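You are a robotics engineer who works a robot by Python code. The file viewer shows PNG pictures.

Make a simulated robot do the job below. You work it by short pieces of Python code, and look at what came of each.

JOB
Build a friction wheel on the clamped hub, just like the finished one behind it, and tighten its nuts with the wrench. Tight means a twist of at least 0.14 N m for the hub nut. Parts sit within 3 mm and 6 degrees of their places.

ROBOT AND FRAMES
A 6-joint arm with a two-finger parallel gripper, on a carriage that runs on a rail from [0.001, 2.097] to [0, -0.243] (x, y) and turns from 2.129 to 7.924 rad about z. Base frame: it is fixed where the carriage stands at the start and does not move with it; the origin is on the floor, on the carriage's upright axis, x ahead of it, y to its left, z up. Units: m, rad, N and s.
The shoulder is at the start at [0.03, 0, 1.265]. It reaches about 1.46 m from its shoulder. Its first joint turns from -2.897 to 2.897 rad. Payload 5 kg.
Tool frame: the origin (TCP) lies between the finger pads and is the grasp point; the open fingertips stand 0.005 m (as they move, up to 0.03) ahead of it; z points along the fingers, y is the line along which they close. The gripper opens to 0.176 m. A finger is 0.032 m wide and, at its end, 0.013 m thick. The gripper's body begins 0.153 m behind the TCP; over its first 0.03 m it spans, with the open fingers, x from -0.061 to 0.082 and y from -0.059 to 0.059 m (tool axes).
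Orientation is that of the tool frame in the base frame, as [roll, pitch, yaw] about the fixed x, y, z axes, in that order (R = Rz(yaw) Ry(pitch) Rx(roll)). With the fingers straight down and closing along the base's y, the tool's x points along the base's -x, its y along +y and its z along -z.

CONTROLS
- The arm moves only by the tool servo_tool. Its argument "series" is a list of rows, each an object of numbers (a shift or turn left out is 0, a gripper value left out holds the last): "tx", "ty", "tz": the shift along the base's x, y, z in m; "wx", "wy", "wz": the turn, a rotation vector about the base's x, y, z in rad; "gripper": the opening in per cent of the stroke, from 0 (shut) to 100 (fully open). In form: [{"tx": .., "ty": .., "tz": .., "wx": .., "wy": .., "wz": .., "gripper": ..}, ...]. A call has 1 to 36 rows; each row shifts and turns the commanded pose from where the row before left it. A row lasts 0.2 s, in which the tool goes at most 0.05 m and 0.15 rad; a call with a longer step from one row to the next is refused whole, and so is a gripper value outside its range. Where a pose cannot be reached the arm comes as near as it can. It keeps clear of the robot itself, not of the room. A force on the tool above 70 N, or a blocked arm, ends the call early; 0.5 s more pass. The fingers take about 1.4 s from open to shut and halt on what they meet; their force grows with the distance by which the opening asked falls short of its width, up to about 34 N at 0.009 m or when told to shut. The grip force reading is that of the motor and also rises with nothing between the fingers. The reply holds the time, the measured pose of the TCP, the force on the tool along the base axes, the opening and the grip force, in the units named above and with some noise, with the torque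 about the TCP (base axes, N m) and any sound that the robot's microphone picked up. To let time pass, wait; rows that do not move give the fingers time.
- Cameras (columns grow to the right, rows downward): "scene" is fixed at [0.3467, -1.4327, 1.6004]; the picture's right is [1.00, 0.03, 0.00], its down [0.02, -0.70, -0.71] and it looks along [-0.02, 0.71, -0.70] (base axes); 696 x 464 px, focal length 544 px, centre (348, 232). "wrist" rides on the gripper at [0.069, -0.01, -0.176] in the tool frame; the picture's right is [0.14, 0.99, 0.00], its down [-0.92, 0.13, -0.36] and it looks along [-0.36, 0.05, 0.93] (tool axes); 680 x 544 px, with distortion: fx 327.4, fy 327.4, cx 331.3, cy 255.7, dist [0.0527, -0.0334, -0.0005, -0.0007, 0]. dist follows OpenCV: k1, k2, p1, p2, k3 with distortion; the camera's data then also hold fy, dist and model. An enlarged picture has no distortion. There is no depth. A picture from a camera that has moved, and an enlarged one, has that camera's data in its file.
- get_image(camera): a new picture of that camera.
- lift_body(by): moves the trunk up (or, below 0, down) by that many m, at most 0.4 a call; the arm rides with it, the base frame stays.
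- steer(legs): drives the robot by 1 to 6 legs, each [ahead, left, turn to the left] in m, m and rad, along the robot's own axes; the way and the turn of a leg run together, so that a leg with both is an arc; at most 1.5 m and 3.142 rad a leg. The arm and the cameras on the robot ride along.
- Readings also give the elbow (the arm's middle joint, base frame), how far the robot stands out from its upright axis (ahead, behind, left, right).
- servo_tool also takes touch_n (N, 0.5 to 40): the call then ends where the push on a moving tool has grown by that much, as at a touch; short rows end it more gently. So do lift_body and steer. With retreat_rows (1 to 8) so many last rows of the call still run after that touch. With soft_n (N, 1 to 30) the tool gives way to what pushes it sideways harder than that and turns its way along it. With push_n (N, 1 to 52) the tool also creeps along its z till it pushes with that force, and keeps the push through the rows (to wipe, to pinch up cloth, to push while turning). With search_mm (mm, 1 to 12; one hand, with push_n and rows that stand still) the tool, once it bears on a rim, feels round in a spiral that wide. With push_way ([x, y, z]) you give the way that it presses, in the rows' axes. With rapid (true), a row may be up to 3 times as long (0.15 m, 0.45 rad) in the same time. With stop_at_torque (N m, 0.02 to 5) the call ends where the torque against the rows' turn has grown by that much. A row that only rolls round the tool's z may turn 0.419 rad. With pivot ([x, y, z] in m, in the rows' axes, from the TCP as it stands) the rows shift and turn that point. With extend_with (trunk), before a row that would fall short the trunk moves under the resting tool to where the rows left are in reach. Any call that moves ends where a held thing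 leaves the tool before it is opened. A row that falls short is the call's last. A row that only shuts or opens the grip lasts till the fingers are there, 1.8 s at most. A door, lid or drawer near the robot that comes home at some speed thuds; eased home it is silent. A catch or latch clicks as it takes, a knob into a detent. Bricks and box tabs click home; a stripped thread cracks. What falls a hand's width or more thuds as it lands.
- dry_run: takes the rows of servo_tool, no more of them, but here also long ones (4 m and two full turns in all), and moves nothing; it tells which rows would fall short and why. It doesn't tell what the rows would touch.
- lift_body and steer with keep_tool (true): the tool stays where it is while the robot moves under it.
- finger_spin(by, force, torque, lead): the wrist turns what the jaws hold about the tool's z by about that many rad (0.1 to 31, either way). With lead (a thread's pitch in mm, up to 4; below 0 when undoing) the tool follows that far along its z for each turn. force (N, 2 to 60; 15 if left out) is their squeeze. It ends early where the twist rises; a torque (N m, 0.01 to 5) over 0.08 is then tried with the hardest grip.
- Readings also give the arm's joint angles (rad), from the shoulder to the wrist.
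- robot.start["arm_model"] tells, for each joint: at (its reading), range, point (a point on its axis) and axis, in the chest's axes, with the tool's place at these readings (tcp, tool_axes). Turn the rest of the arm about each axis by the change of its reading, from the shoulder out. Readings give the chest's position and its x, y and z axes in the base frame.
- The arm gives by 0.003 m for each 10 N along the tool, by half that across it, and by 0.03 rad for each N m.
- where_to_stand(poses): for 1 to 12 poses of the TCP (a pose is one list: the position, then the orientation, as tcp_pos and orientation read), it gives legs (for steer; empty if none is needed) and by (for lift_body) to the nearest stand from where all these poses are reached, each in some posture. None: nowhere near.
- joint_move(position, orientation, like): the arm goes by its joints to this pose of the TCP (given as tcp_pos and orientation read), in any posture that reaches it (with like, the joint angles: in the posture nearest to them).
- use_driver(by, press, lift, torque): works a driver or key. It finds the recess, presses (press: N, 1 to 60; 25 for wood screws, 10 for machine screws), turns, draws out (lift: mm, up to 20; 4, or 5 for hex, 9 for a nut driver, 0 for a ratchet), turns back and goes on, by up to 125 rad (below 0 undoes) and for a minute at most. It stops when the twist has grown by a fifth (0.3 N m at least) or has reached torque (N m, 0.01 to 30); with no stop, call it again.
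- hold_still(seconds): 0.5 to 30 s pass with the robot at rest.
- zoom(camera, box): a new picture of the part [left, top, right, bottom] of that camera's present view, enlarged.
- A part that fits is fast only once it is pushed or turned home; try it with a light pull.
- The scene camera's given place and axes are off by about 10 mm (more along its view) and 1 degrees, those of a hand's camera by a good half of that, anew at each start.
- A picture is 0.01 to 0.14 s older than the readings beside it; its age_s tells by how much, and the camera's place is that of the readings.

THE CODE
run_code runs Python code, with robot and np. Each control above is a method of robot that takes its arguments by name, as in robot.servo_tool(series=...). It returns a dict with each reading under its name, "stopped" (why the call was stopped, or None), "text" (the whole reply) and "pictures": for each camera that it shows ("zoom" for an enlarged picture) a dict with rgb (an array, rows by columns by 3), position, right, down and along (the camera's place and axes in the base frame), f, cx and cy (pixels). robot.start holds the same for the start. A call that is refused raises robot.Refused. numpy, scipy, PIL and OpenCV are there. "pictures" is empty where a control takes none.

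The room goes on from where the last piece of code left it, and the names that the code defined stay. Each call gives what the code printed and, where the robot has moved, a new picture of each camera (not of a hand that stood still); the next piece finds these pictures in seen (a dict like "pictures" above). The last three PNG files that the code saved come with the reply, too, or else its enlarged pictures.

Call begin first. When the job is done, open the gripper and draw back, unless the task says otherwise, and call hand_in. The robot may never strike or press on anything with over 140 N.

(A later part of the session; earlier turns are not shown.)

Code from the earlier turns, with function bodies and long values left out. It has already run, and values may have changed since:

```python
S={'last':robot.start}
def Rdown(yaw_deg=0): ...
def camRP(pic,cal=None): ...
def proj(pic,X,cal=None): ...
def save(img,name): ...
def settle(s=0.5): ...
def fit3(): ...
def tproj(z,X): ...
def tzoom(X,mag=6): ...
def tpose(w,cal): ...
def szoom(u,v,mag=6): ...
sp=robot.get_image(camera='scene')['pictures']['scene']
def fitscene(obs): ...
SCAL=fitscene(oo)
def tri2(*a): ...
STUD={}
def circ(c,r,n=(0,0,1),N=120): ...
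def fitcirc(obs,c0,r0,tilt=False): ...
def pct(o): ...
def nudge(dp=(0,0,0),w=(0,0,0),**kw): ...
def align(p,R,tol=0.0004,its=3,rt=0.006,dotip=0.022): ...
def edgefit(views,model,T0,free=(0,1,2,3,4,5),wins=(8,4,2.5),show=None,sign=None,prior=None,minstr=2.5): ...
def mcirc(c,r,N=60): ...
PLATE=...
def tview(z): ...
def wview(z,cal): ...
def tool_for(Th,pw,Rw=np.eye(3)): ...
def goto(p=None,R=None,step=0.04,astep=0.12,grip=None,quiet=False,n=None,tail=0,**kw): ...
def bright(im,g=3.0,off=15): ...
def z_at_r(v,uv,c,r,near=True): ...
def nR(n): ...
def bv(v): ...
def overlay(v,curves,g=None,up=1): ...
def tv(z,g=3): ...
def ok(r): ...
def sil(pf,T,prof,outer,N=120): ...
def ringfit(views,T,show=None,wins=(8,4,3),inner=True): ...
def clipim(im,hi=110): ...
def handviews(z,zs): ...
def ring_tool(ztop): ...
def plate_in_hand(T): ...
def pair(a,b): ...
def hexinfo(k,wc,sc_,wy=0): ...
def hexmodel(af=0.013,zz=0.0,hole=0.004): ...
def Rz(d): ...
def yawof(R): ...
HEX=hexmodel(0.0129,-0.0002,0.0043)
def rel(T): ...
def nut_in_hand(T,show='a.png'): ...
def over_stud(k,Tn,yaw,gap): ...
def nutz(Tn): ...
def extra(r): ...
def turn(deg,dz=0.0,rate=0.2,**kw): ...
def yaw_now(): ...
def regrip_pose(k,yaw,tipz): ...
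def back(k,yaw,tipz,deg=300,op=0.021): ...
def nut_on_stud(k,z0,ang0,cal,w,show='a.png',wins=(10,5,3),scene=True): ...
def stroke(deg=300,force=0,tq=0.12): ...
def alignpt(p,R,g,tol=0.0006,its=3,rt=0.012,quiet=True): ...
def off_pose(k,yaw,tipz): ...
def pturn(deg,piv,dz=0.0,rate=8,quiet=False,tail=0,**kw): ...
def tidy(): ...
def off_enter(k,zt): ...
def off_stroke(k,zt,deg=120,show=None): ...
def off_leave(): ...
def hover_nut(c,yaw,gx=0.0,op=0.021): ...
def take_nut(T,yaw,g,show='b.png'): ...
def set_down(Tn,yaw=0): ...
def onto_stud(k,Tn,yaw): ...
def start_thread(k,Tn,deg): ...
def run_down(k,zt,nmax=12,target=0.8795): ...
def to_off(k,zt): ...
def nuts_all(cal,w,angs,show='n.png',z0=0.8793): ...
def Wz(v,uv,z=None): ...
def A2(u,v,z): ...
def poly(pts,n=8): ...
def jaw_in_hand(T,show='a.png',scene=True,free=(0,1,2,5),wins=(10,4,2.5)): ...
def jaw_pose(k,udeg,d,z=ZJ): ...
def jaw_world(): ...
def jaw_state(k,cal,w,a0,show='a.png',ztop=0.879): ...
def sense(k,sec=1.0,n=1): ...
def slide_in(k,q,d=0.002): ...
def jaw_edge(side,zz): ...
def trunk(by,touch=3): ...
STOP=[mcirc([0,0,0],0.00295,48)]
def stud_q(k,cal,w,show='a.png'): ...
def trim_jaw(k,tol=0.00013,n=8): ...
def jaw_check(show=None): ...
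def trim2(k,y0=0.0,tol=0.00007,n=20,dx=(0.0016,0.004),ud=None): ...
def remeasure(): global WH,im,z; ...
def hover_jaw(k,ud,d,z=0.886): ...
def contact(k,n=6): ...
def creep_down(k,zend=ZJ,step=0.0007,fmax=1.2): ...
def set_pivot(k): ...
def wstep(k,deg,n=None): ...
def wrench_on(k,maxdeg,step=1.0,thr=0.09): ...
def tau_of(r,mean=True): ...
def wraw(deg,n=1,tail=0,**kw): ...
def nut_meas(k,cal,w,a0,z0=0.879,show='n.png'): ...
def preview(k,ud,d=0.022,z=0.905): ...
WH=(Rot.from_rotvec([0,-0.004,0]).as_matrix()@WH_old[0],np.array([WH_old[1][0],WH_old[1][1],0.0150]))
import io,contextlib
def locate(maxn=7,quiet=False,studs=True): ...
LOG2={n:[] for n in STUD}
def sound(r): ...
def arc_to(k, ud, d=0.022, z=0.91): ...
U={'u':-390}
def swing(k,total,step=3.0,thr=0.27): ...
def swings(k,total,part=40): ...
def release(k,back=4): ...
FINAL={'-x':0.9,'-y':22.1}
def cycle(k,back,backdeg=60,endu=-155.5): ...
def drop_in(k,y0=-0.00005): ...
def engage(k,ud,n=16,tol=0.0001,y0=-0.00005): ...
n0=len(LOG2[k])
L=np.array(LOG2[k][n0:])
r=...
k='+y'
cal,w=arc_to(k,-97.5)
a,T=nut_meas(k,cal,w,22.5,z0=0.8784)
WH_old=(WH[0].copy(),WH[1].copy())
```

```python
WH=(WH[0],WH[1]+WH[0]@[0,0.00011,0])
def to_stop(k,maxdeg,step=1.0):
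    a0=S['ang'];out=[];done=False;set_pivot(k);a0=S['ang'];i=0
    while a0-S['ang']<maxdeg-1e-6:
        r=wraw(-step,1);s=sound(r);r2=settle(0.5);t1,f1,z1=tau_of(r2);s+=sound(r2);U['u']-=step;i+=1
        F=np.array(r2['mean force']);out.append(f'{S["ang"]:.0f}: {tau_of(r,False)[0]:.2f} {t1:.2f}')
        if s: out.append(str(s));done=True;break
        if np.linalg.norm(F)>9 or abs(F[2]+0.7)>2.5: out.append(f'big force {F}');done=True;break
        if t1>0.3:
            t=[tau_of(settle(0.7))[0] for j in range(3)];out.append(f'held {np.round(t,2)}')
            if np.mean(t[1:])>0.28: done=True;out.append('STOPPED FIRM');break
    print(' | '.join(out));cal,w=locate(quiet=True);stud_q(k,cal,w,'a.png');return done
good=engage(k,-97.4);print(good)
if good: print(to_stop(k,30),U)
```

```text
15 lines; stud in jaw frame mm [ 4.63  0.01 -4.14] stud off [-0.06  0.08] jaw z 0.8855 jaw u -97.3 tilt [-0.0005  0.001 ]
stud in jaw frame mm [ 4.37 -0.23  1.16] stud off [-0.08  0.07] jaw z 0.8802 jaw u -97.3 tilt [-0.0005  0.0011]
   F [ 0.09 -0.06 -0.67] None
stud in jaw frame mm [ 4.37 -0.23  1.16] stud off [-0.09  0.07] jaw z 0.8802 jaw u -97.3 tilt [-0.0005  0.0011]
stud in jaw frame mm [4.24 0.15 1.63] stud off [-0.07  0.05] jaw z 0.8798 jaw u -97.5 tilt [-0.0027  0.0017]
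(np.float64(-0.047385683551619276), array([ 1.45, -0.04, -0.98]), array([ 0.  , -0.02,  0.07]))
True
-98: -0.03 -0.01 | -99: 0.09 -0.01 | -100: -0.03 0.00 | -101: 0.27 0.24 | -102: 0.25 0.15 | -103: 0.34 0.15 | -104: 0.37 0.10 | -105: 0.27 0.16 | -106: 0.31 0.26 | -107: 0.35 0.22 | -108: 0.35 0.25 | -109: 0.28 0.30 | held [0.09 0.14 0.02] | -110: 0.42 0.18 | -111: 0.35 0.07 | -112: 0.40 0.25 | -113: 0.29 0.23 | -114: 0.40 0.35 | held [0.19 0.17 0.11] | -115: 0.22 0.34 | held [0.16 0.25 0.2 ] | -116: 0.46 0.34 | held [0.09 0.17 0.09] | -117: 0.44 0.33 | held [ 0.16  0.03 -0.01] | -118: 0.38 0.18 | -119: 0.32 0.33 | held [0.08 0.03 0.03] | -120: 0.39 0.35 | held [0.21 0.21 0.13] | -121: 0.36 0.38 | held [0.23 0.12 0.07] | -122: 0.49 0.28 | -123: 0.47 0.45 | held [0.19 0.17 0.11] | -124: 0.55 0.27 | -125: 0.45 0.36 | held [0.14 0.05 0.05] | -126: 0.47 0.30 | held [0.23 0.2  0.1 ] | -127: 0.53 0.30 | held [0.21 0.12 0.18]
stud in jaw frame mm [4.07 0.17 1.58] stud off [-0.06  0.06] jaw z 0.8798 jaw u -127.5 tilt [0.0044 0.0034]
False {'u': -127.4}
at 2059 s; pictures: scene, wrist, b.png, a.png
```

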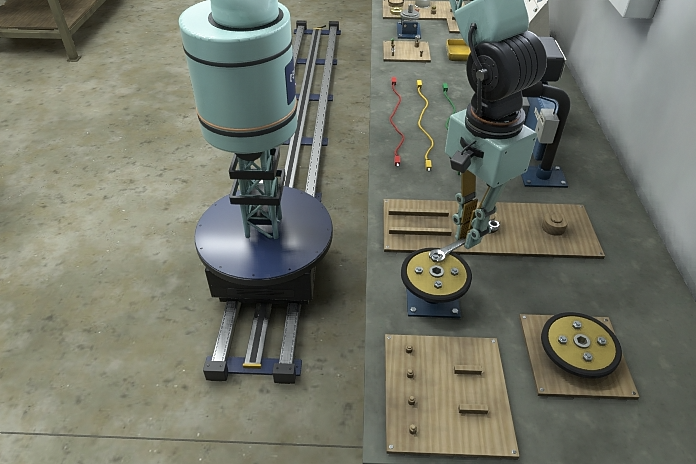

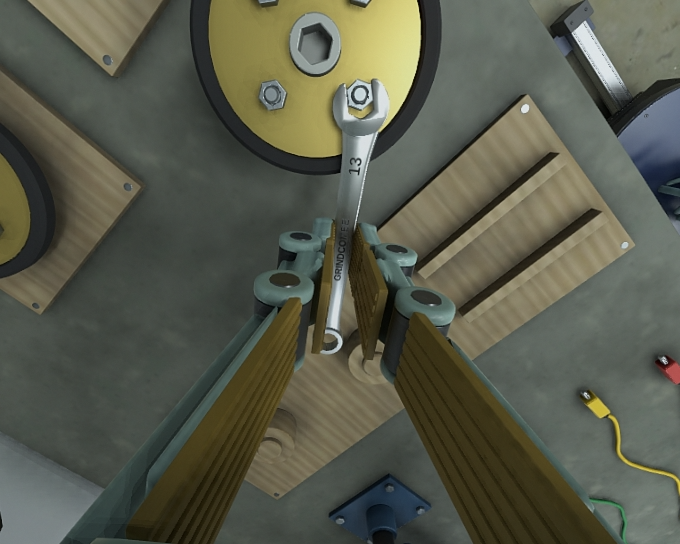

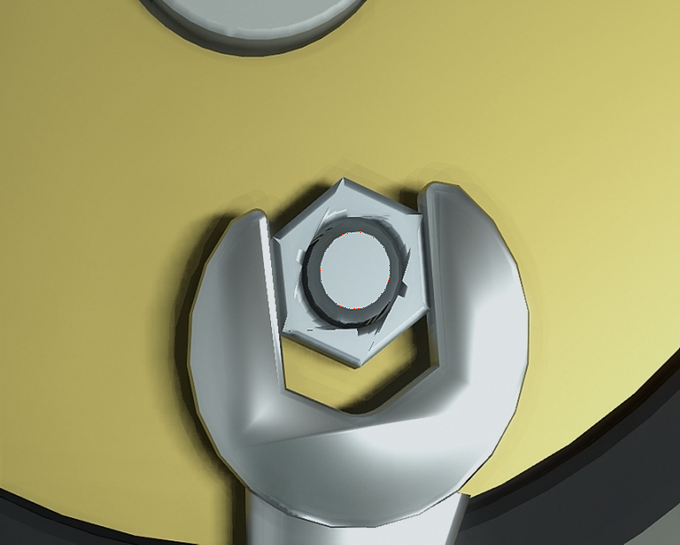

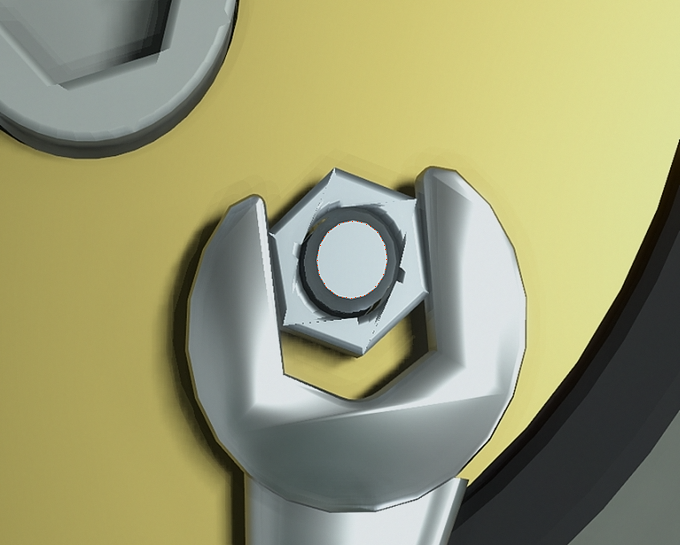

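```python
cal,w=release(k,5)
r=goto([0.585,-0.735,0.95],Rdown(15),step=0.02,astep=0.1);U['u']=15-165.5
settle(0.8);cal,w=locate()
save(w['rgb'],'b.png')
print(STOP[0][0][:3],len(STOP),len(HEX),HEX[0][0][:3])
```

```text
stud in jaw frame mm [3.41 0.09 1.36] stud off [-0.08  0.07] jaw z 0.88 jaw u -122.7 tilt [0.005  0.0005]
before lift 0.022 [ 0.4   0.08 -0.73]
after lift [ 0.24  0.04 -0.89]
t 2067.6 pos [ 0.5843 -0.7342  0.9483] ori [ 3.138 -0.003 -2.873] F [ 0.7 -0.6 -1.5] T [ 0.05 -0.01 -0.05] open 0.013 gf 33.7 stopped None
locate ['b2', 'a3', 'b4', 'c3', 'b1', 'b3', 'c1'] e [0.008 0.019 0.023 0.021 0.024 0.023 0.021] true [ 0.5847 -0.734   0.9489] true-read [ 0.7844 -0.1619  0.6201] true-cmd [-0.3156  1.0381 -1.0799] rot-cmd [-0.5186  2.7951  7.4786]
[[0.0029 0.     0.    ]
 [0.0029 0.0004 0.    ]
 [0.0028 0.0008 0.    ]] 1 2 [[ 0.0071  0.0006 -0.0002]
 [ 0.0068  0.0011 -0.0002]
 [ 0.0065  0.0016 -0.0002]]
at 2068 s; pictures: scene, wrist, b.png
```

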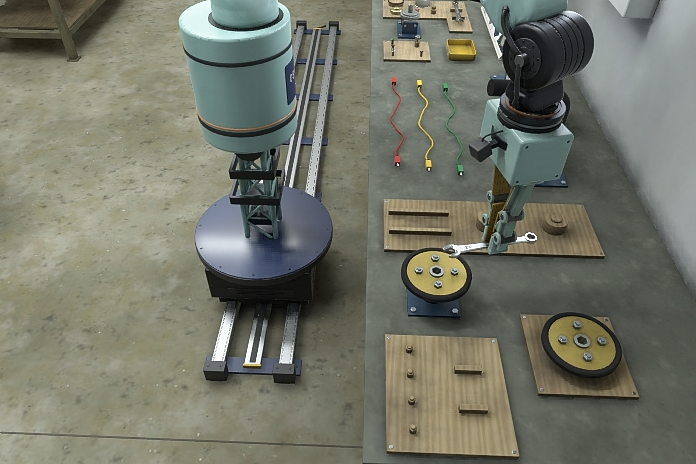

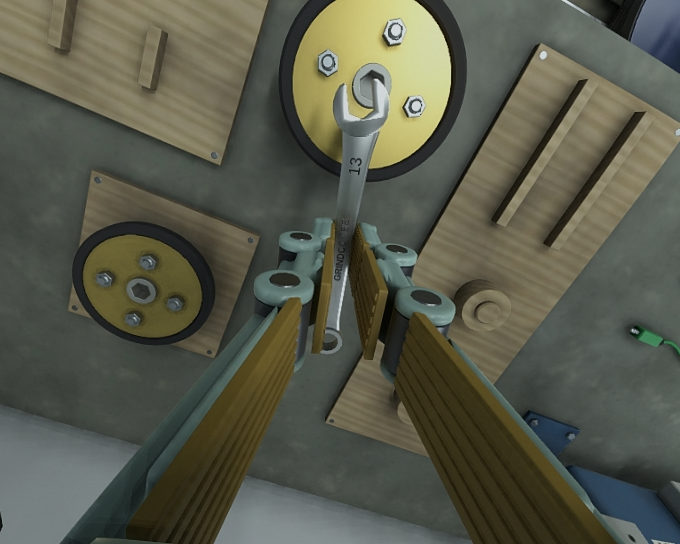

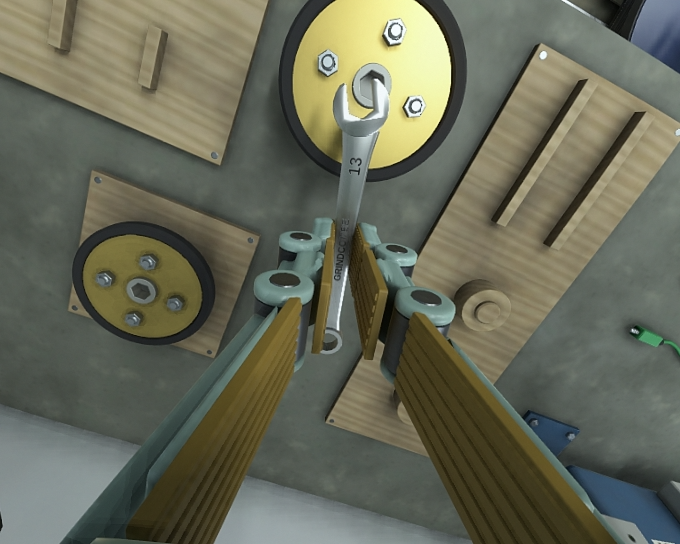

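```python
ANG={'-x':0.9,'+x':24.5,'-y':22.1,'+y':56.5}
def protr(k,ang,show=None,reps=3):
    X=np.r_[STUD[k][:2],0.8784];o=[]
    for i in range(reps):
        zs=szoom(*proj(sp,X,SCAL)[0],16)
        with contextlib.redirect_stdout(io.StringIO()):
            T=edgefit([wview(zs,SCAL)],HEX[:1],(Rz(ang),X),free=(0,2),wins=(6,3,2),minstr=3)
            T2=edgefit([wview(zs,SCAL)],STOP,(np.eye(3),X+[0,0,0.003]),free=(0,2),wins=(6,3,2),minstr=3)
        o.append([T[1][2],T2[1][2],T[1][0]-X[0],T2[1][0]-X[0]])
    o=np.array(o)*1000;print(k,'nut z',o[:,0].round(2),'stud z',o[:,1].round(2),'diff',(o[:,1]-o[:,0]).round(2),'dx',o[:,2:].mean(0).round(2))
    return zs['rgb'][82:382,198:498]
ims=[protr(n,ANG[n]) for n in STUD]
save(np.hstack(ims),'a.png')
zs=szoom(436,272,8);save(zs['rgb'],'b.png')
zs=szoom(582,341,8);save(zs['rgb'],'c.png')
```

```text
-x nut z [878.83 878.54 878.54] stud z [881.57 881.58 881.57] diff [2.74 3.04 3.03] dx [0.05 0.06]
+x nut z [878.46 878.43 878.45] stud z [881.53 881.52 881.52] diff [3.07 3.09 3.07] dx [0.09 0.03]
-y nut z [878.52 878.54 878.55] stud z [881.57 881.56 881.58] diff [3.05 3.03 3.03] dx [0.05 0.  ]
+y nut z [878.42 878.42 878.42] stud z [881.53 881.54 881.55] diff [3.12 3.12 3.12] dx [ 0.01 -0.03]
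at 2068 s; pictures: a.png, b.png, c.png
```

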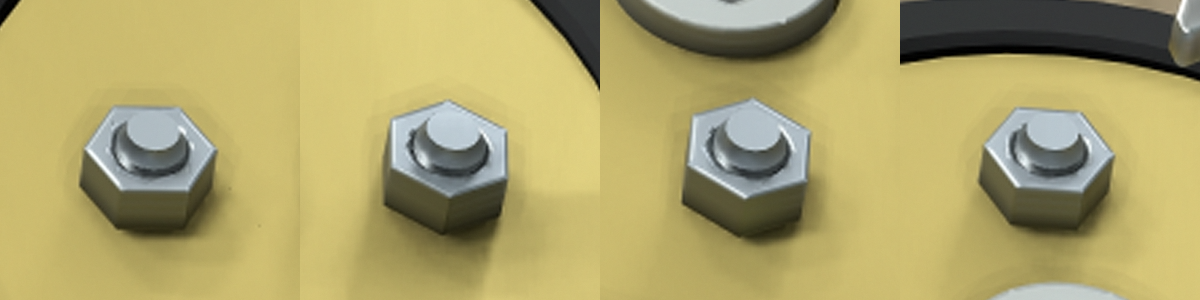

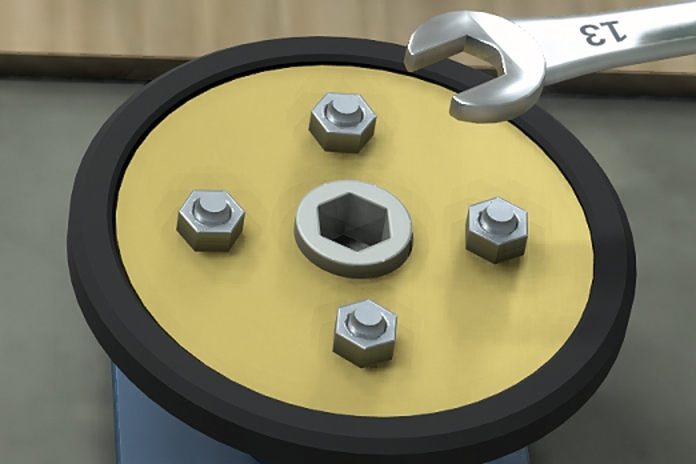

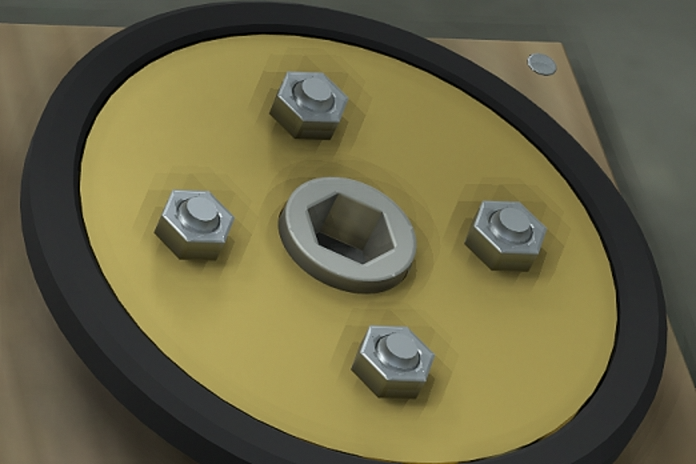

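```python
FINAL['+y']=56.5
k='-y'
cal,w=arc_to(k,-217.9,z=0.915)
a,T=nut_meas(k,cal,w,22.1,z0=0.8785);print('-y',a)
def to_stop(k,maxdeg,step=1.0,cap=0.5):
    out=[];done=False;set_pivot(k);a0=S['ang'];h=[]
    while a0-S['ang']<maxdeg-1e-6:
        r=wraw(-step,1);s=sound(r);t0=tau_of(r,False)[0];r2=settle(0.5);t1,f1,z1=tau_of(r2);s+=sound(r2);U['u']-=step
        F=np.array(r2['mean force']);out.append(f'{S["ang"]:.0f}: {t0:.2f} {t1:.2f}');h.append(t0)
        if s: out.append(str(s));done=True;break
        if np.linalg.norm(F)>9 or abs(F[2]+0.7)>2.5: out.append(f'big force {F}');done=True;break
        if t1>0.3:
            t=[tau_of(settle(0.7))[0] for j in range(3)];out.append(f'held {np.round(t,2)}')
            if np.mean(t[1:])>0.28: done=True;out.append('STOPPED FIRM');break
        if len(h)>=4 and np.mean(h[-4:])>cap: out.append('CAP');done=True;break
    print(' | '.join(out));cal,w=locate(quiet=True);stud_q(k,cal,w,'a.png');return done
good=engage(k,a-240);print(good)
if good: print(to_stop(k,24),U)
```

```text
locate ['b1', 'b2', 'b4', 'a2', 'a1'] e [0.031 0.021 0.025 0.011 0.022] true [ 0.556  -0.8613  0.9314] true-read [-0.5324  1.0112  1.6311] true-cmd [-0.1566  2.073  -0.4422] rot-cmd [-0.7059  2.6197  2.9388]
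edgefit p [ 0.4881 -0.7841  0.8785] rotvec deg [ 0.      0.     -0.3969] med px 0.6 n 54
-y 21.703132464402227
20 lines; stud in jaw frame mm [ 5.29  0.11 -5.12] stud off [-0.02  0.08] jaw z 0.8865 jaw u 141.8 tilt [-0.0006 -0.0033]
stud in jaw frame mm [5.34 0.12 1.21] stud off [-0.05  0.05] jaw z 0.8802 jaw u 141.9 tilt [-0.0007 -0.0032]
   F [ 0.35 -0.09 -0.66] None
stud in jaw frame mm [5.34 0.12 1.2 ] stud off [-0.04  0.04] jaw z 0.8802 jaw u 141.9 tilt [-0.0007 -0.0033]
stud in jaw frame mm [ 4.63 -0.26  1.5 ] stud off [-0.05  0.02] jaw z 0.8799 jaw u 141.8 tilt [-0.0011 -0.0033]
(np.float64(0.03747360059767642), array([ 0.47,  0.47, -0.25]), array([ 0.01, -0.03, -0.02]))
True
141: -0.01 0.02 | 140: -0.03 0.02 | 139: 0.07 0.13 | 138: 0.35 0.19 | 137: 0.41 0.07 | 136: 0.24 0.22 | 135: 0.38 0.15 | 134: 0.38 0.24 | 133: 0.41 0.32 | held [ 0.05  0.01 -0.04] | 132: 0.33 0.23 | 131: 0.31 0.25 | 130: 0.40 0.12 | 129: 0.33 0.18 | 128: 0.38 0.19 | 127: 0.31 0.30 | 126: 0.30 0.14 | 125: 0.21 0.12 | 124: 0.21 0.19 | 123: 0.25 0.20 | 122: 0.33 0.21 | 121: 0.20 0.22 | 120: 0.35 0.22 | 119: 0.39 0.29 | 118: 0.47 0.19
stud in jaw frame mm [3.36 0.02 1.75] stud off [-0.04  0.07] jaw z 0.8796 jaw u 118.0 tilt [-0.0036 -0.0042]
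False {'u': np.float64(-242.29686753559778)}
at 2132 s; pictures: scene, wrist, n.png, b.png, a.png
```

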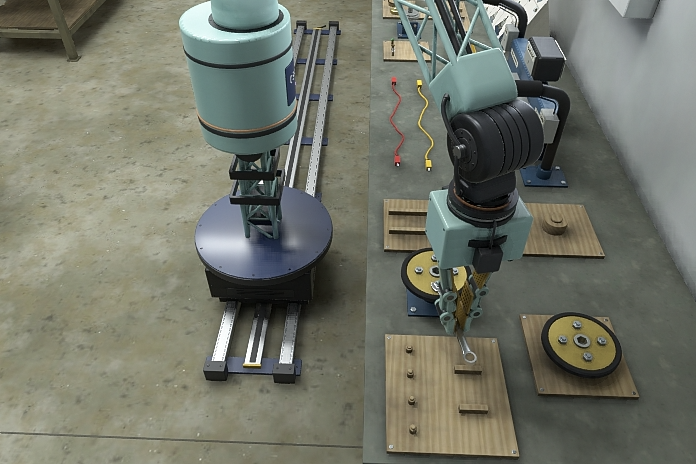

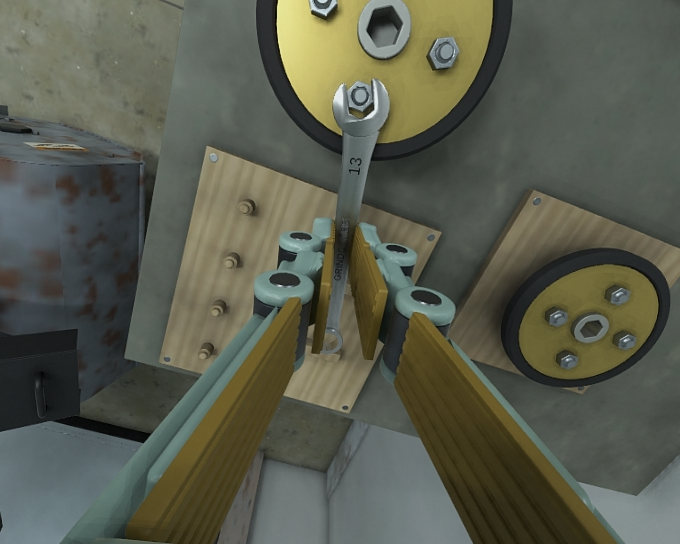

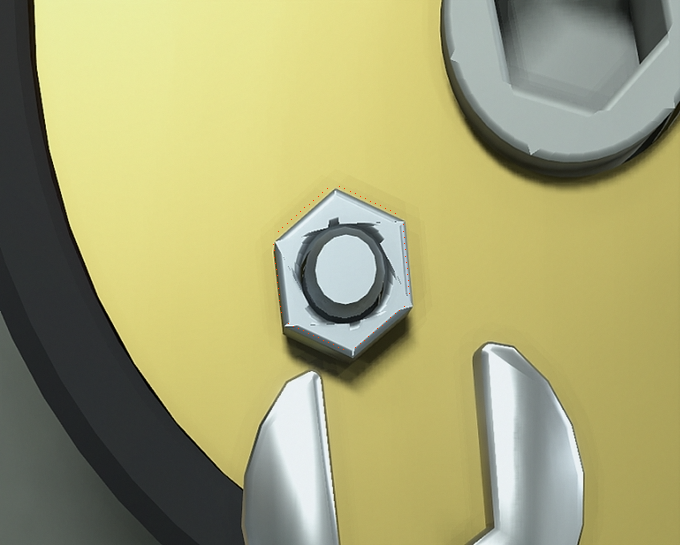

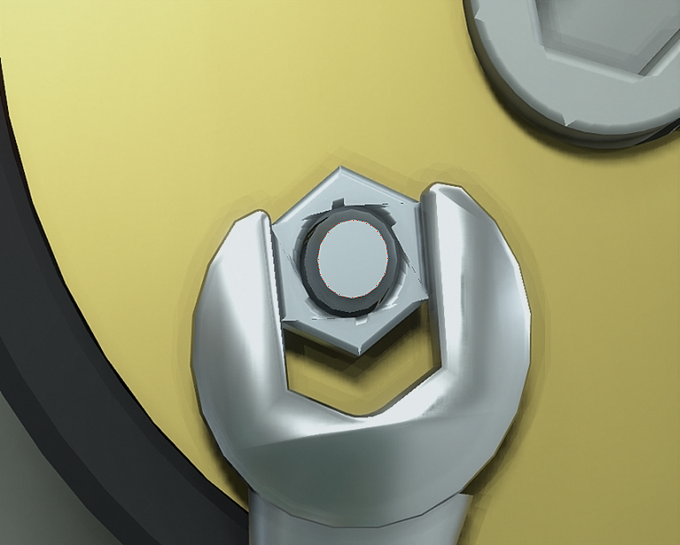

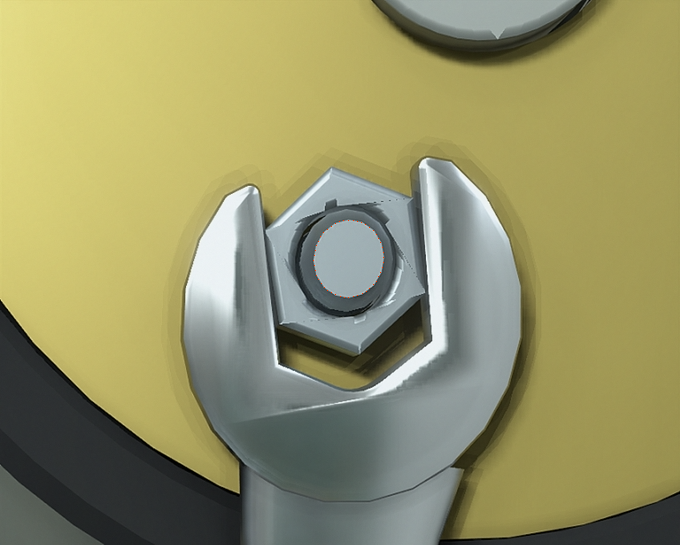

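```python
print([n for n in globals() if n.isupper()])
def ray_z(pic,cal,uv,z):
    R,p=camRP(pic,cal);d=R@np.array([(uv[0]-pic['cx'])/pic['f'],(uv[1]-pic['cy'])/pic['f'],1.0]);return p+d*(z-p[2])/d[2]
zs=szoom(582,341,8)
pts={'+y':(314,92),'-x':(201,210),'+x':(512,219),'-y':(399,346)}
for zz in (0.835,0.84,0.845,0.85):
    P={n:ray_z(zs,SCAL,uv,zz) for n,uv in pts.items()}
    print(zz,np.mean(list(P.values()),0).round(4),np.linalg.norm(P['+x']-P['-x']).round(4),np.linalg.norm(P['+y']-P['-y']).round(4))
```

```text
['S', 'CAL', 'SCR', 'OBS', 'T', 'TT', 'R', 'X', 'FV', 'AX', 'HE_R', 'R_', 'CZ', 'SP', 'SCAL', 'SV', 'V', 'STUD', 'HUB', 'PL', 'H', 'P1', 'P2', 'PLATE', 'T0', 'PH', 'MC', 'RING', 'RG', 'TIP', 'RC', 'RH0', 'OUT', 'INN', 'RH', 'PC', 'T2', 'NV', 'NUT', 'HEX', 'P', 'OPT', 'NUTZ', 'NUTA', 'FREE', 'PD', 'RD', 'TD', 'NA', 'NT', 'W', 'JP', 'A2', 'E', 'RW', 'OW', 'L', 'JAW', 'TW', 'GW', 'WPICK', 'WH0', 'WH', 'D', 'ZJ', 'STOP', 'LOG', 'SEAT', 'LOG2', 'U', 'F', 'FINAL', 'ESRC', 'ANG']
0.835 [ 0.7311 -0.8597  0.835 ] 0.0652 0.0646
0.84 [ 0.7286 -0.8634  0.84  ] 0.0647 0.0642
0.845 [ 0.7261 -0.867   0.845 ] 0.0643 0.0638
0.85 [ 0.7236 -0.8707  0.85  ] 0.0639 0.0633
at 2132 s; pictures: 7339_zoom.png
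```

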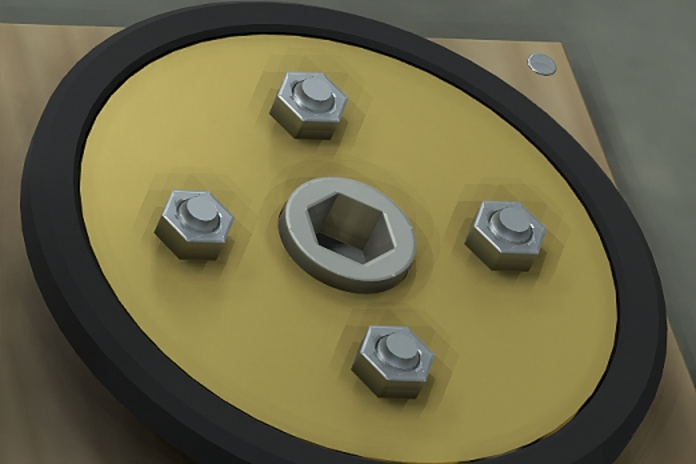

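```python
Pm={n:ray_z(zs,SCAL,uv,0.852) for n,uv in pts.items()}
ims=[]
for n,X in Pm.items():
    o=[]
    for i in range(2):
        z_=szoom(*proj(sp,X,SCAL)[0],16)
        with contextlib.redirect_stdout(io.StringIO()):
            T2=edgefit([wview(z_,SCAL)],STOP,(np.eye(3),X),free=(0,1),wins=(8,4,2),minstr=3)
            T=edgefit([wview(z_,SCAL)],HEX[:1],(Rz(0),T2[1]-[0,0,0.0029]),free=(0,2,5),wins=(6,3,2),minstr=3)
        o.append([(T2[1][2]-T[1][2])*1000,(T[1][0]-T2[1][0])*1000,yawof(T[0])])
    print(n,np.round(o,2).tolist())
    ims.append(overlay((z_,SCAL),[STOP[0][0]+T2[1],HEX[0][0]@T[0].T+T[1]])[82:382,198:498])
save(np.hstack(ims),'a.png')
```

```text
+y [[2.48, 0.04, -0.15], [2.49, 0.03, -0.1]]
-x [[2.47, 0.02, -0.18], [2.47, 0.02, -0.15]]
+x [[2.42, 0.02, -0.14], [2.42, 0.02, -0.1]]
-y [[2.44, 0.03, -0.39], [2.44, 0.03, -0.34]]
at 2132 s; pictures: a.png
```

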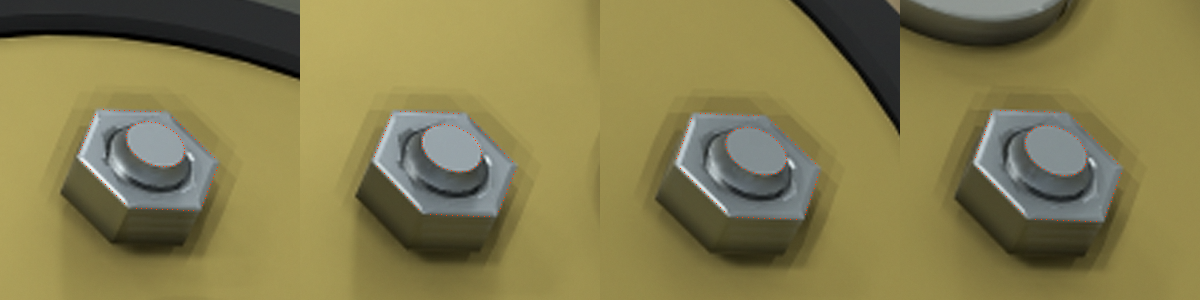

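```python
print(to_stop(k,24,cap=0.55),U)
```

```text
117: 0.36 0.23 | 116: 0.36 0.25 | 115: 0.51 0.25 | 114: 0.47 0.29 | 113: 0.47 0.40 | held [0.24 0.18 0.17] | 112: 0.49 0.36 | held [0.25 0.1  0.11] | 111: 0.35 0.25 | 110: 0.48 0.36 | held [0.43 0.38 0.32] | STOPPED FIRM
stud in jaw frame mm [3.54 0.04 1.59] stud off [0.   0.08] jaw z 0.8798 jaw u 110.1 tilt [-0.0014  0.0004]
True {'u': np.float64(-250.29686753559778)}
at 2147 s; pictures: scene, wrist, a.png
```

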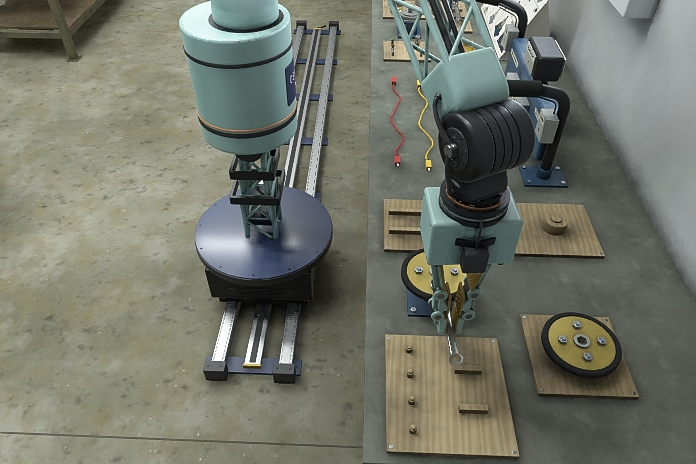

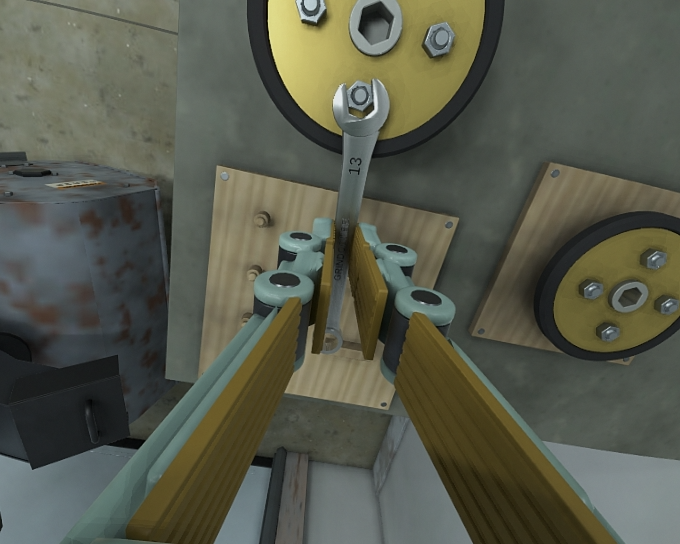

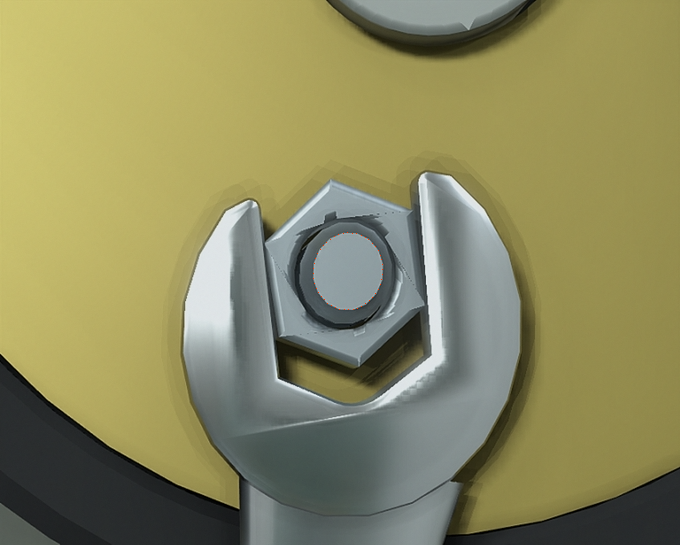

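```python
print([round(tau_of(settle(1.0))[0],2) for j in range(4)])
r=wraw(-0.7,1);U['u']-=0.7;print(tau_of(r,False),sound(r))
o=[]
for j in range(5):
    r=settle(1.0);o.append(round(tau_of(r)[0],2));o+=sound(r)
print(o)
```

```text
[np.float64(0.26), np.float64(0.21), np.float64(0.23), np.float64(0.28)]
(np.float64(0.41996963043777014), np.float64(2.9497953956243648), np.float64(0.17)) []
[np.float64(0.38), np.float64(0.36), np.float64(0.32), np.float64(0.35), np.float64(0.38)]
at 2156 s; pictures: scene, wrist
```

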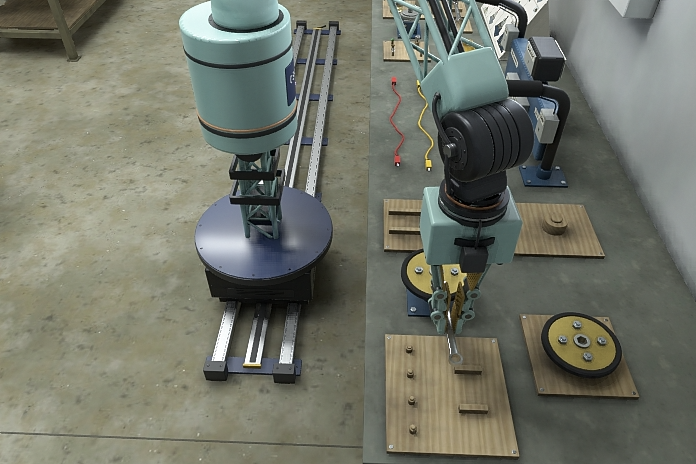

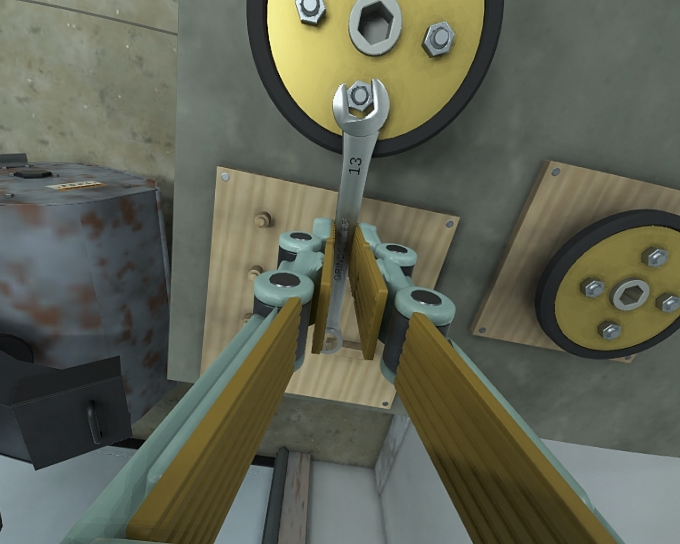

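```python
def firm(k,target=0.45,n=4):
    for i in range(n):
        r=wraw(-0.6,1);U['u']-=0.6;s=sound(r);o=[]
        for j in range(3):
            r=settle(1.0);o.append(round(float(tau_of(r)[0]),2));s+=sound(r)
        print('firm',round(S['ang'],1),o,s)
        if s or o[-1]>target: return True
    return False
def unload(k):
    for i in range(4):
        r=wraw(1,1,2);U['u']+=1;t=tau_of(r)[0]
        if t<0.08: break
    r=wraw(2,2,2);U['u']+=2;print('unloaded after',i+1,round(t,2),np.round(tau_of(r),2))
print(firm(k));unload(k)
cal,w=release(k,0)
cal,w=arc_to(k,-265)
a,T=nut_meas(k,cal,w,54,z0=0.8783);print('-y',a);FINAL['-y']=a
k='-x'
cal,w=arc_to(k,-299)
a,T=nut_meas(k,cal,w,0.9,z0=0.8785);print('-x',a)
```

```text
firm 108.7 [0.23, 0.1, 0.16] []
firm 108.1 [0.09, 0.12, 0.04] []
firm 107.5 [0.24, 0.12, 0.11] []
firm 106.9 [0.18, 0.17, 0.04] []
False
unloaded after 1 0.0 [-0.05  1.37 -0.17]
stud in jaw frame mm [ 3.63 -0.02  1.92] stud off [-0.04  0.07] jaw z 0.8795 jaw u 110.0 tilt [0.0009 0.0004]
before lift 0.03 [-0.11 -0.1  -0.66]
after lift [ 0.13  0.13 -0.8 ]
locate ['a2', 'a3', 'b1', 'b2'] e [0.012 0.029 0.015 0.007] true [ 0.4762 -0.8866  0.9263] true-read [-1.4005  1.2829  1.1261] true-cmd [-0.1391  2.2751 -0.3844] rot-cmd [3.4702 0.5286 4.035 ]
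edgefit p [ 0.4887 -0.7843  0.8783] rotvec deg [ 0.     0.    -3.414] med px 0.29 n 72
-y 50.58603172146632
locate ['a3', 'a4', '-x', '-y'] e [0.013 0.008 0.021 0.014] true [ 0.3897 -0.8309  0.9259] true-read [-0.0024  1.7882  0.4924] true-cmd [-0.4074  2.0765 -0.2854] rot-cmd [3.6622 1.1491 4.7859]
edgefit p [ 0.4568 -0.7523  0.8785] rotvec deg [0.     0.     0.6486] med px 0.24 n 72
-x 1.5485590025598226
at 2183 s; pictures: scene, wrist, n.png
```

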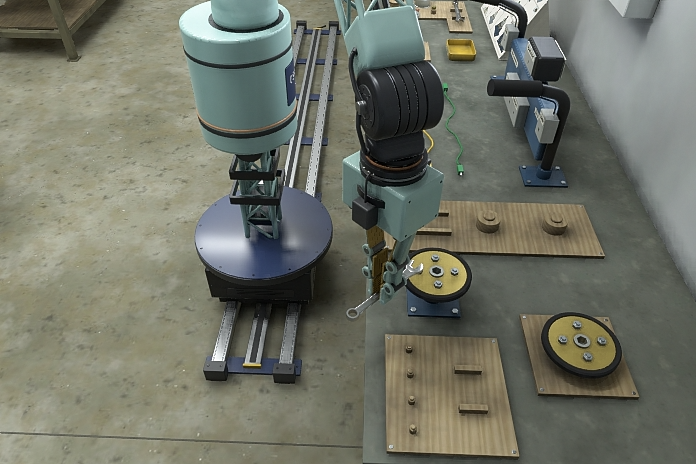

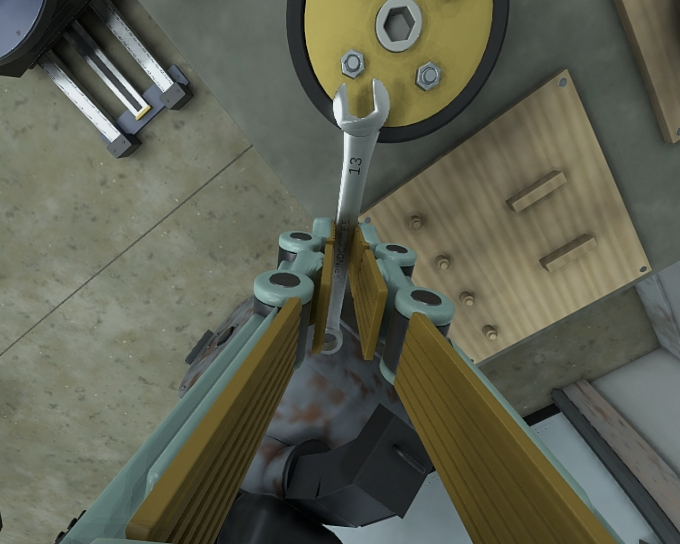

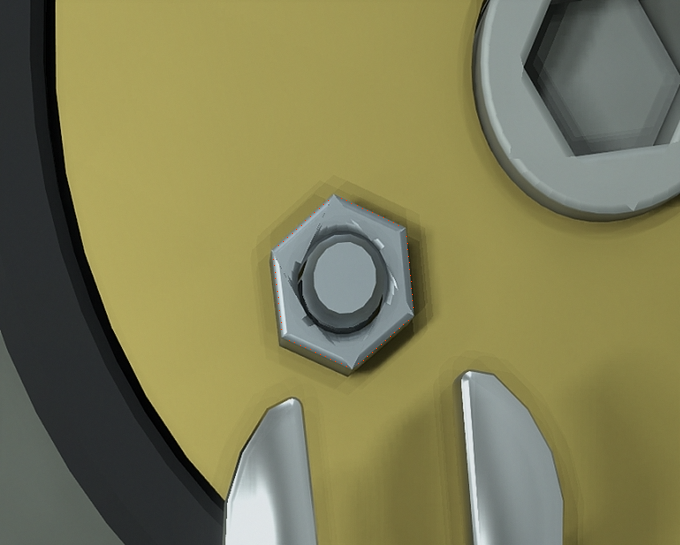

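```python
r=nudge([-0.02,-0.02,0.03],step=0.02,quiet=True);settle(0.6)
ANG={'-x':1.2,'+x':24.5,'-y':50.6,'+y':56.5}
ims=[protr(n,ANG[n],reps=2) for n in STUD]
save(np.hstack(ims),'a.png')
print(len(PLATE),[m[0].shape for m in PLATE],np.linalg.norm(PLATE[0][0][0]),PLATE[0][0][0])
zs=szoom(436,272,8)
T=edgefit([wview(zs,SCAL)],PLATE[:1],(np.eye(3),np.array([0.4886,-0.7523,0.8727])),free=(0,2),wins=(5,3,2),show='b.png')
```

```text
-x nut z [878.81 878.81] stud z [881.56 881.56] diff [2.75 2.75] dx [-0.09  0.07]
+x nut z [878.43 878.43] stud z [881.53 881.52] diff [3.09 3.09] dx [0.1  0.02]
-y nut z [878.58 878.58] stud z [881.59 881.59] diff [3.01 3.01] dx [-0.02 -0.03]
+y nut z [878.51 878.77] stud z [881.54 881.54] diff [3.03 2.77] dx [-0.1  -0.02]
6 [(120, 3), (60, 3), (24, 3), (24, 3), (24, 3), (24, 3)] 0.0531 [0.0531 0.     0.    ]
edgefit p [ 0.4889 -0.7523  0.8726] rotvec deg [0. 0. 0.] med px 0.24 n 116
at 2185 s; pictures: scene, wrist, a.png, b.png
```

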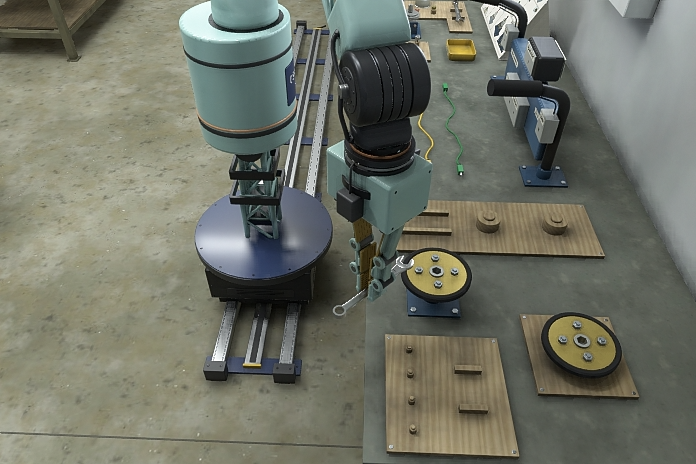

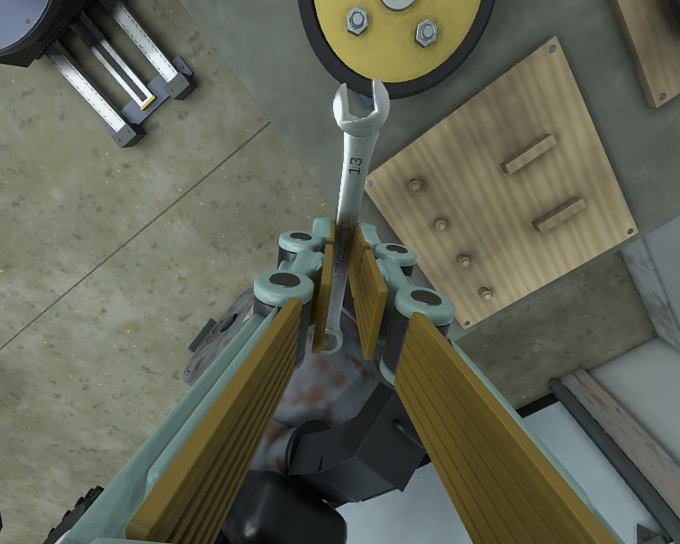

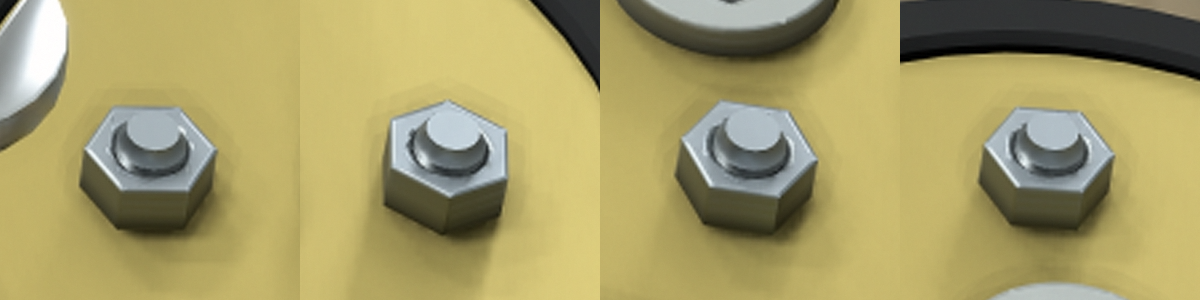

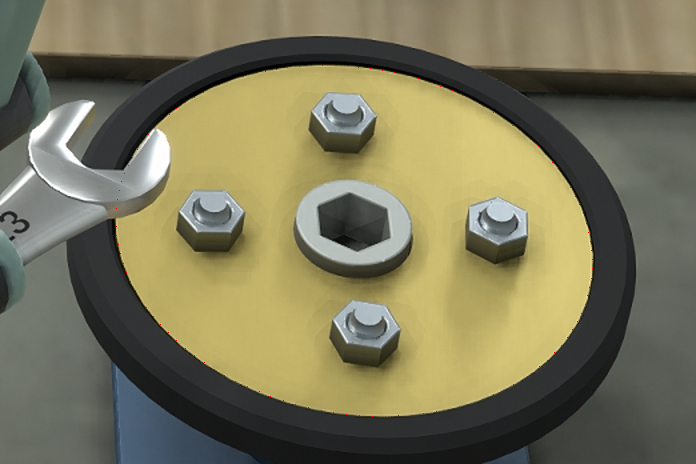

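```python
cal,w=locate(quiet=True)
cal,w=arc_to(k,-298.8)
good=engage(k,-298.8);print(good)
if good: print(to_stop(k,32,cap=0.45),U)
```

```text
locate ['a3', 'a4', '-x', '-y'] e [0.006 0.004 0.02  0.018] true [ 0.3898 -0.832   0.9255] true-read [-1.2287  1.765   1.3261] true-cmd [-0.5826  1.424  -0.496 ] rot-cmd [2.1841 0.4606 1.4129]
4 lines; stud in jaw frame mm [ 5.12 -0.02 -4.64] stud off [0.02 0.01] jaw z 0.886 jaw u 61.5 tilt [0.0004 0.0003]
stud in jaw frame mm [ 5.08  0.1  -3.37] stud off [0.03 0.01] jaw z 0.8848 jaw u 61.5 tilt [-0.0013 -0.0019]
   F [0.01 0.15 0.62] None
stud in jaw frame mm [ 5.08  0.1  -3.38] stud off [0.03 0.01] jaw z 0.8848 jaw u 61.5 tilt [-0.0013 -0.0019]
F jaw [-0.22 -0.01  1.16] T jaw [0.017 0.027 0.01 ] contact xy mm [-23.5  14.5]
stud in jaw frame mm [ 5.03  0.12 -3.38] stud off [0.02 0.02] jaw z 0.8848 jaw u 61.5 tilt [-0.0014 -0.0018]
  drop [-0.05  0.15  0.43]
stud in jaw frame mm [ 5.61 -0.31 -2.85] stud off [0.01 0.02] jaw z 0.8843 jaw u 61.4 tilt [-0.0002  0.0009]
  drop [ 0.72 -0.49 -0.38]
stud in jaw frame mm [ 5.2  -0.23  0.93] stud off [0.03 0.01] jaw z 0.8805 jaw u 61.5 tilt [-0.      0.0009]
   F [ 0.03 -0.32 -0.79] None
stud in jaw frame mm [ 5.21 -0.23  0.93] stud off [0.03 0.01] jaw z 0.8805 jaw u 61.5 tilt [-0.      0.0009]
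stud in jaw frame mm [ 3.71 -0.28  1.8 ] stud off [ 0.02 -0.  ] jaw z 0.8796 jaw u 61.3 tilt [-0.0007  0.002 ]
(np.float64(0.02798602419086428), array([ 1.87, -0.68, -0.16]), array([-0.04, -0.02, -0.13]))
True
60: 0.09 0.01 | 59: -0.01 -0.01 | 58: -0.03 -0.06 | 57: 0.23 0.07 | 56: 0.13 0.12 | 55: 0.40 0.17 | 54: 0.03 0.03 | 53: 0.03 0.06 | 52: 0.08 0.13 | 51: 0.04 0.05 | 50: 0.20 0.12 | 49: 0.17 0.02 | 48: 0.14 0.05 | 47: 0.21 0.05 | 46: 0.06 0.14 | 45: 0.22 0.16 | 44: 0.19 0.06 | 43: -0.00 0.03 | 42: 0.26 0.11 | 41: 0.18 0.16 | 40: 0.22 0.10 | 39: 0.21 0.09 | 38: 0.30 0.21 | 37: 0.30 0.18 | 36: 0.14 0.08 | 35: 0.16 0.13 | 34: 0.10 0.22 | 33: 0.33 0.16 | 32: 0.17 0.21 | 31: 0.04 0.03 | 30: 0.23 0.17 | 29: 0.37 0.23
stud in jaw frame mm [ 3.28 -0.01  1.88] stud off [0.04 0.01] jaw z 0.8795 jaw u 29.4 tilt [-0.0043  0.0008]
False {'u': -330.8}
at 2239 s; pictures: scene, wrist, b.png, a.png
```

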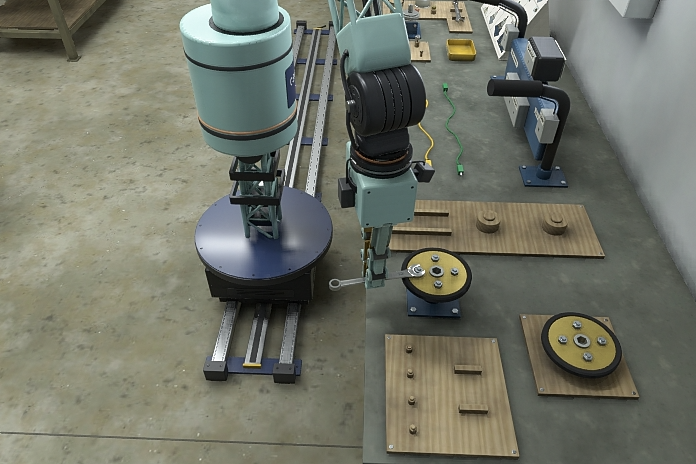

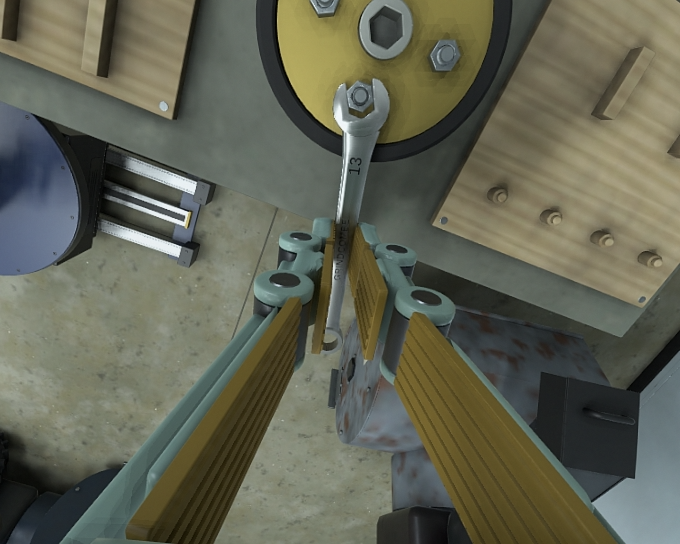

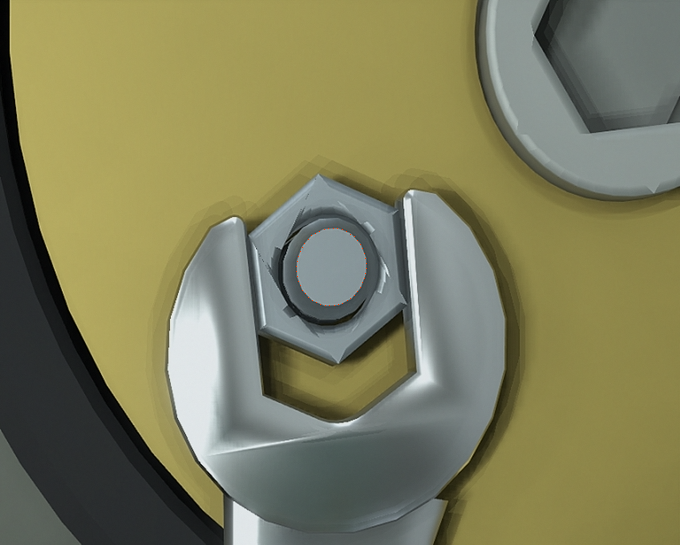

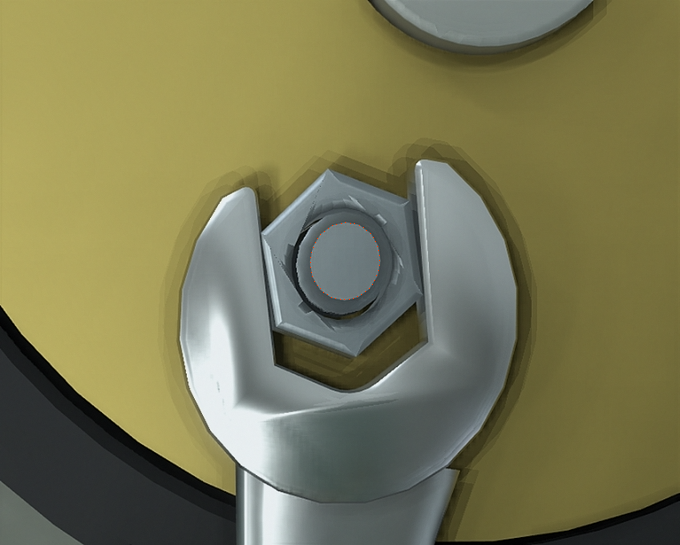

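```python
print(to_stop(k,32,cap=0.42),U)
```

```text
28: 0.18 0.05 | 27: 0.29 0.13 | 26: 0.33 0.16 | 25: 0.29 0.19 | 24: 0.12 0.02 | 23: 0.23 0.24 | 22: 0.16 0.23 | 21: 0.30 0.19 | 20: 0.38 0.10 | 19: 0.28 0.12 | 18: 0.42 0.29 | 17: 0.37 0.24 | 16: 0.34 0.18 | 15: 0.40 0.15 | 14: 0.22 0.23 | 13: 0.34 0.12 | 12: 0.37 0.25 | 11: 0.35 0.39 | held [0.4  0.38 0.4 ] | STOPPED FIRM
stud in jaw frame mm [ 3.09 -0.02  1.95] stud off [ 0.07 -0.02] jaw z 0.8794 jaw u 11.6 tilt [-0.0028  0.001 ]
True {'u': -348.8}
at 2260 s; pictures: scene, wrist, a.png
```

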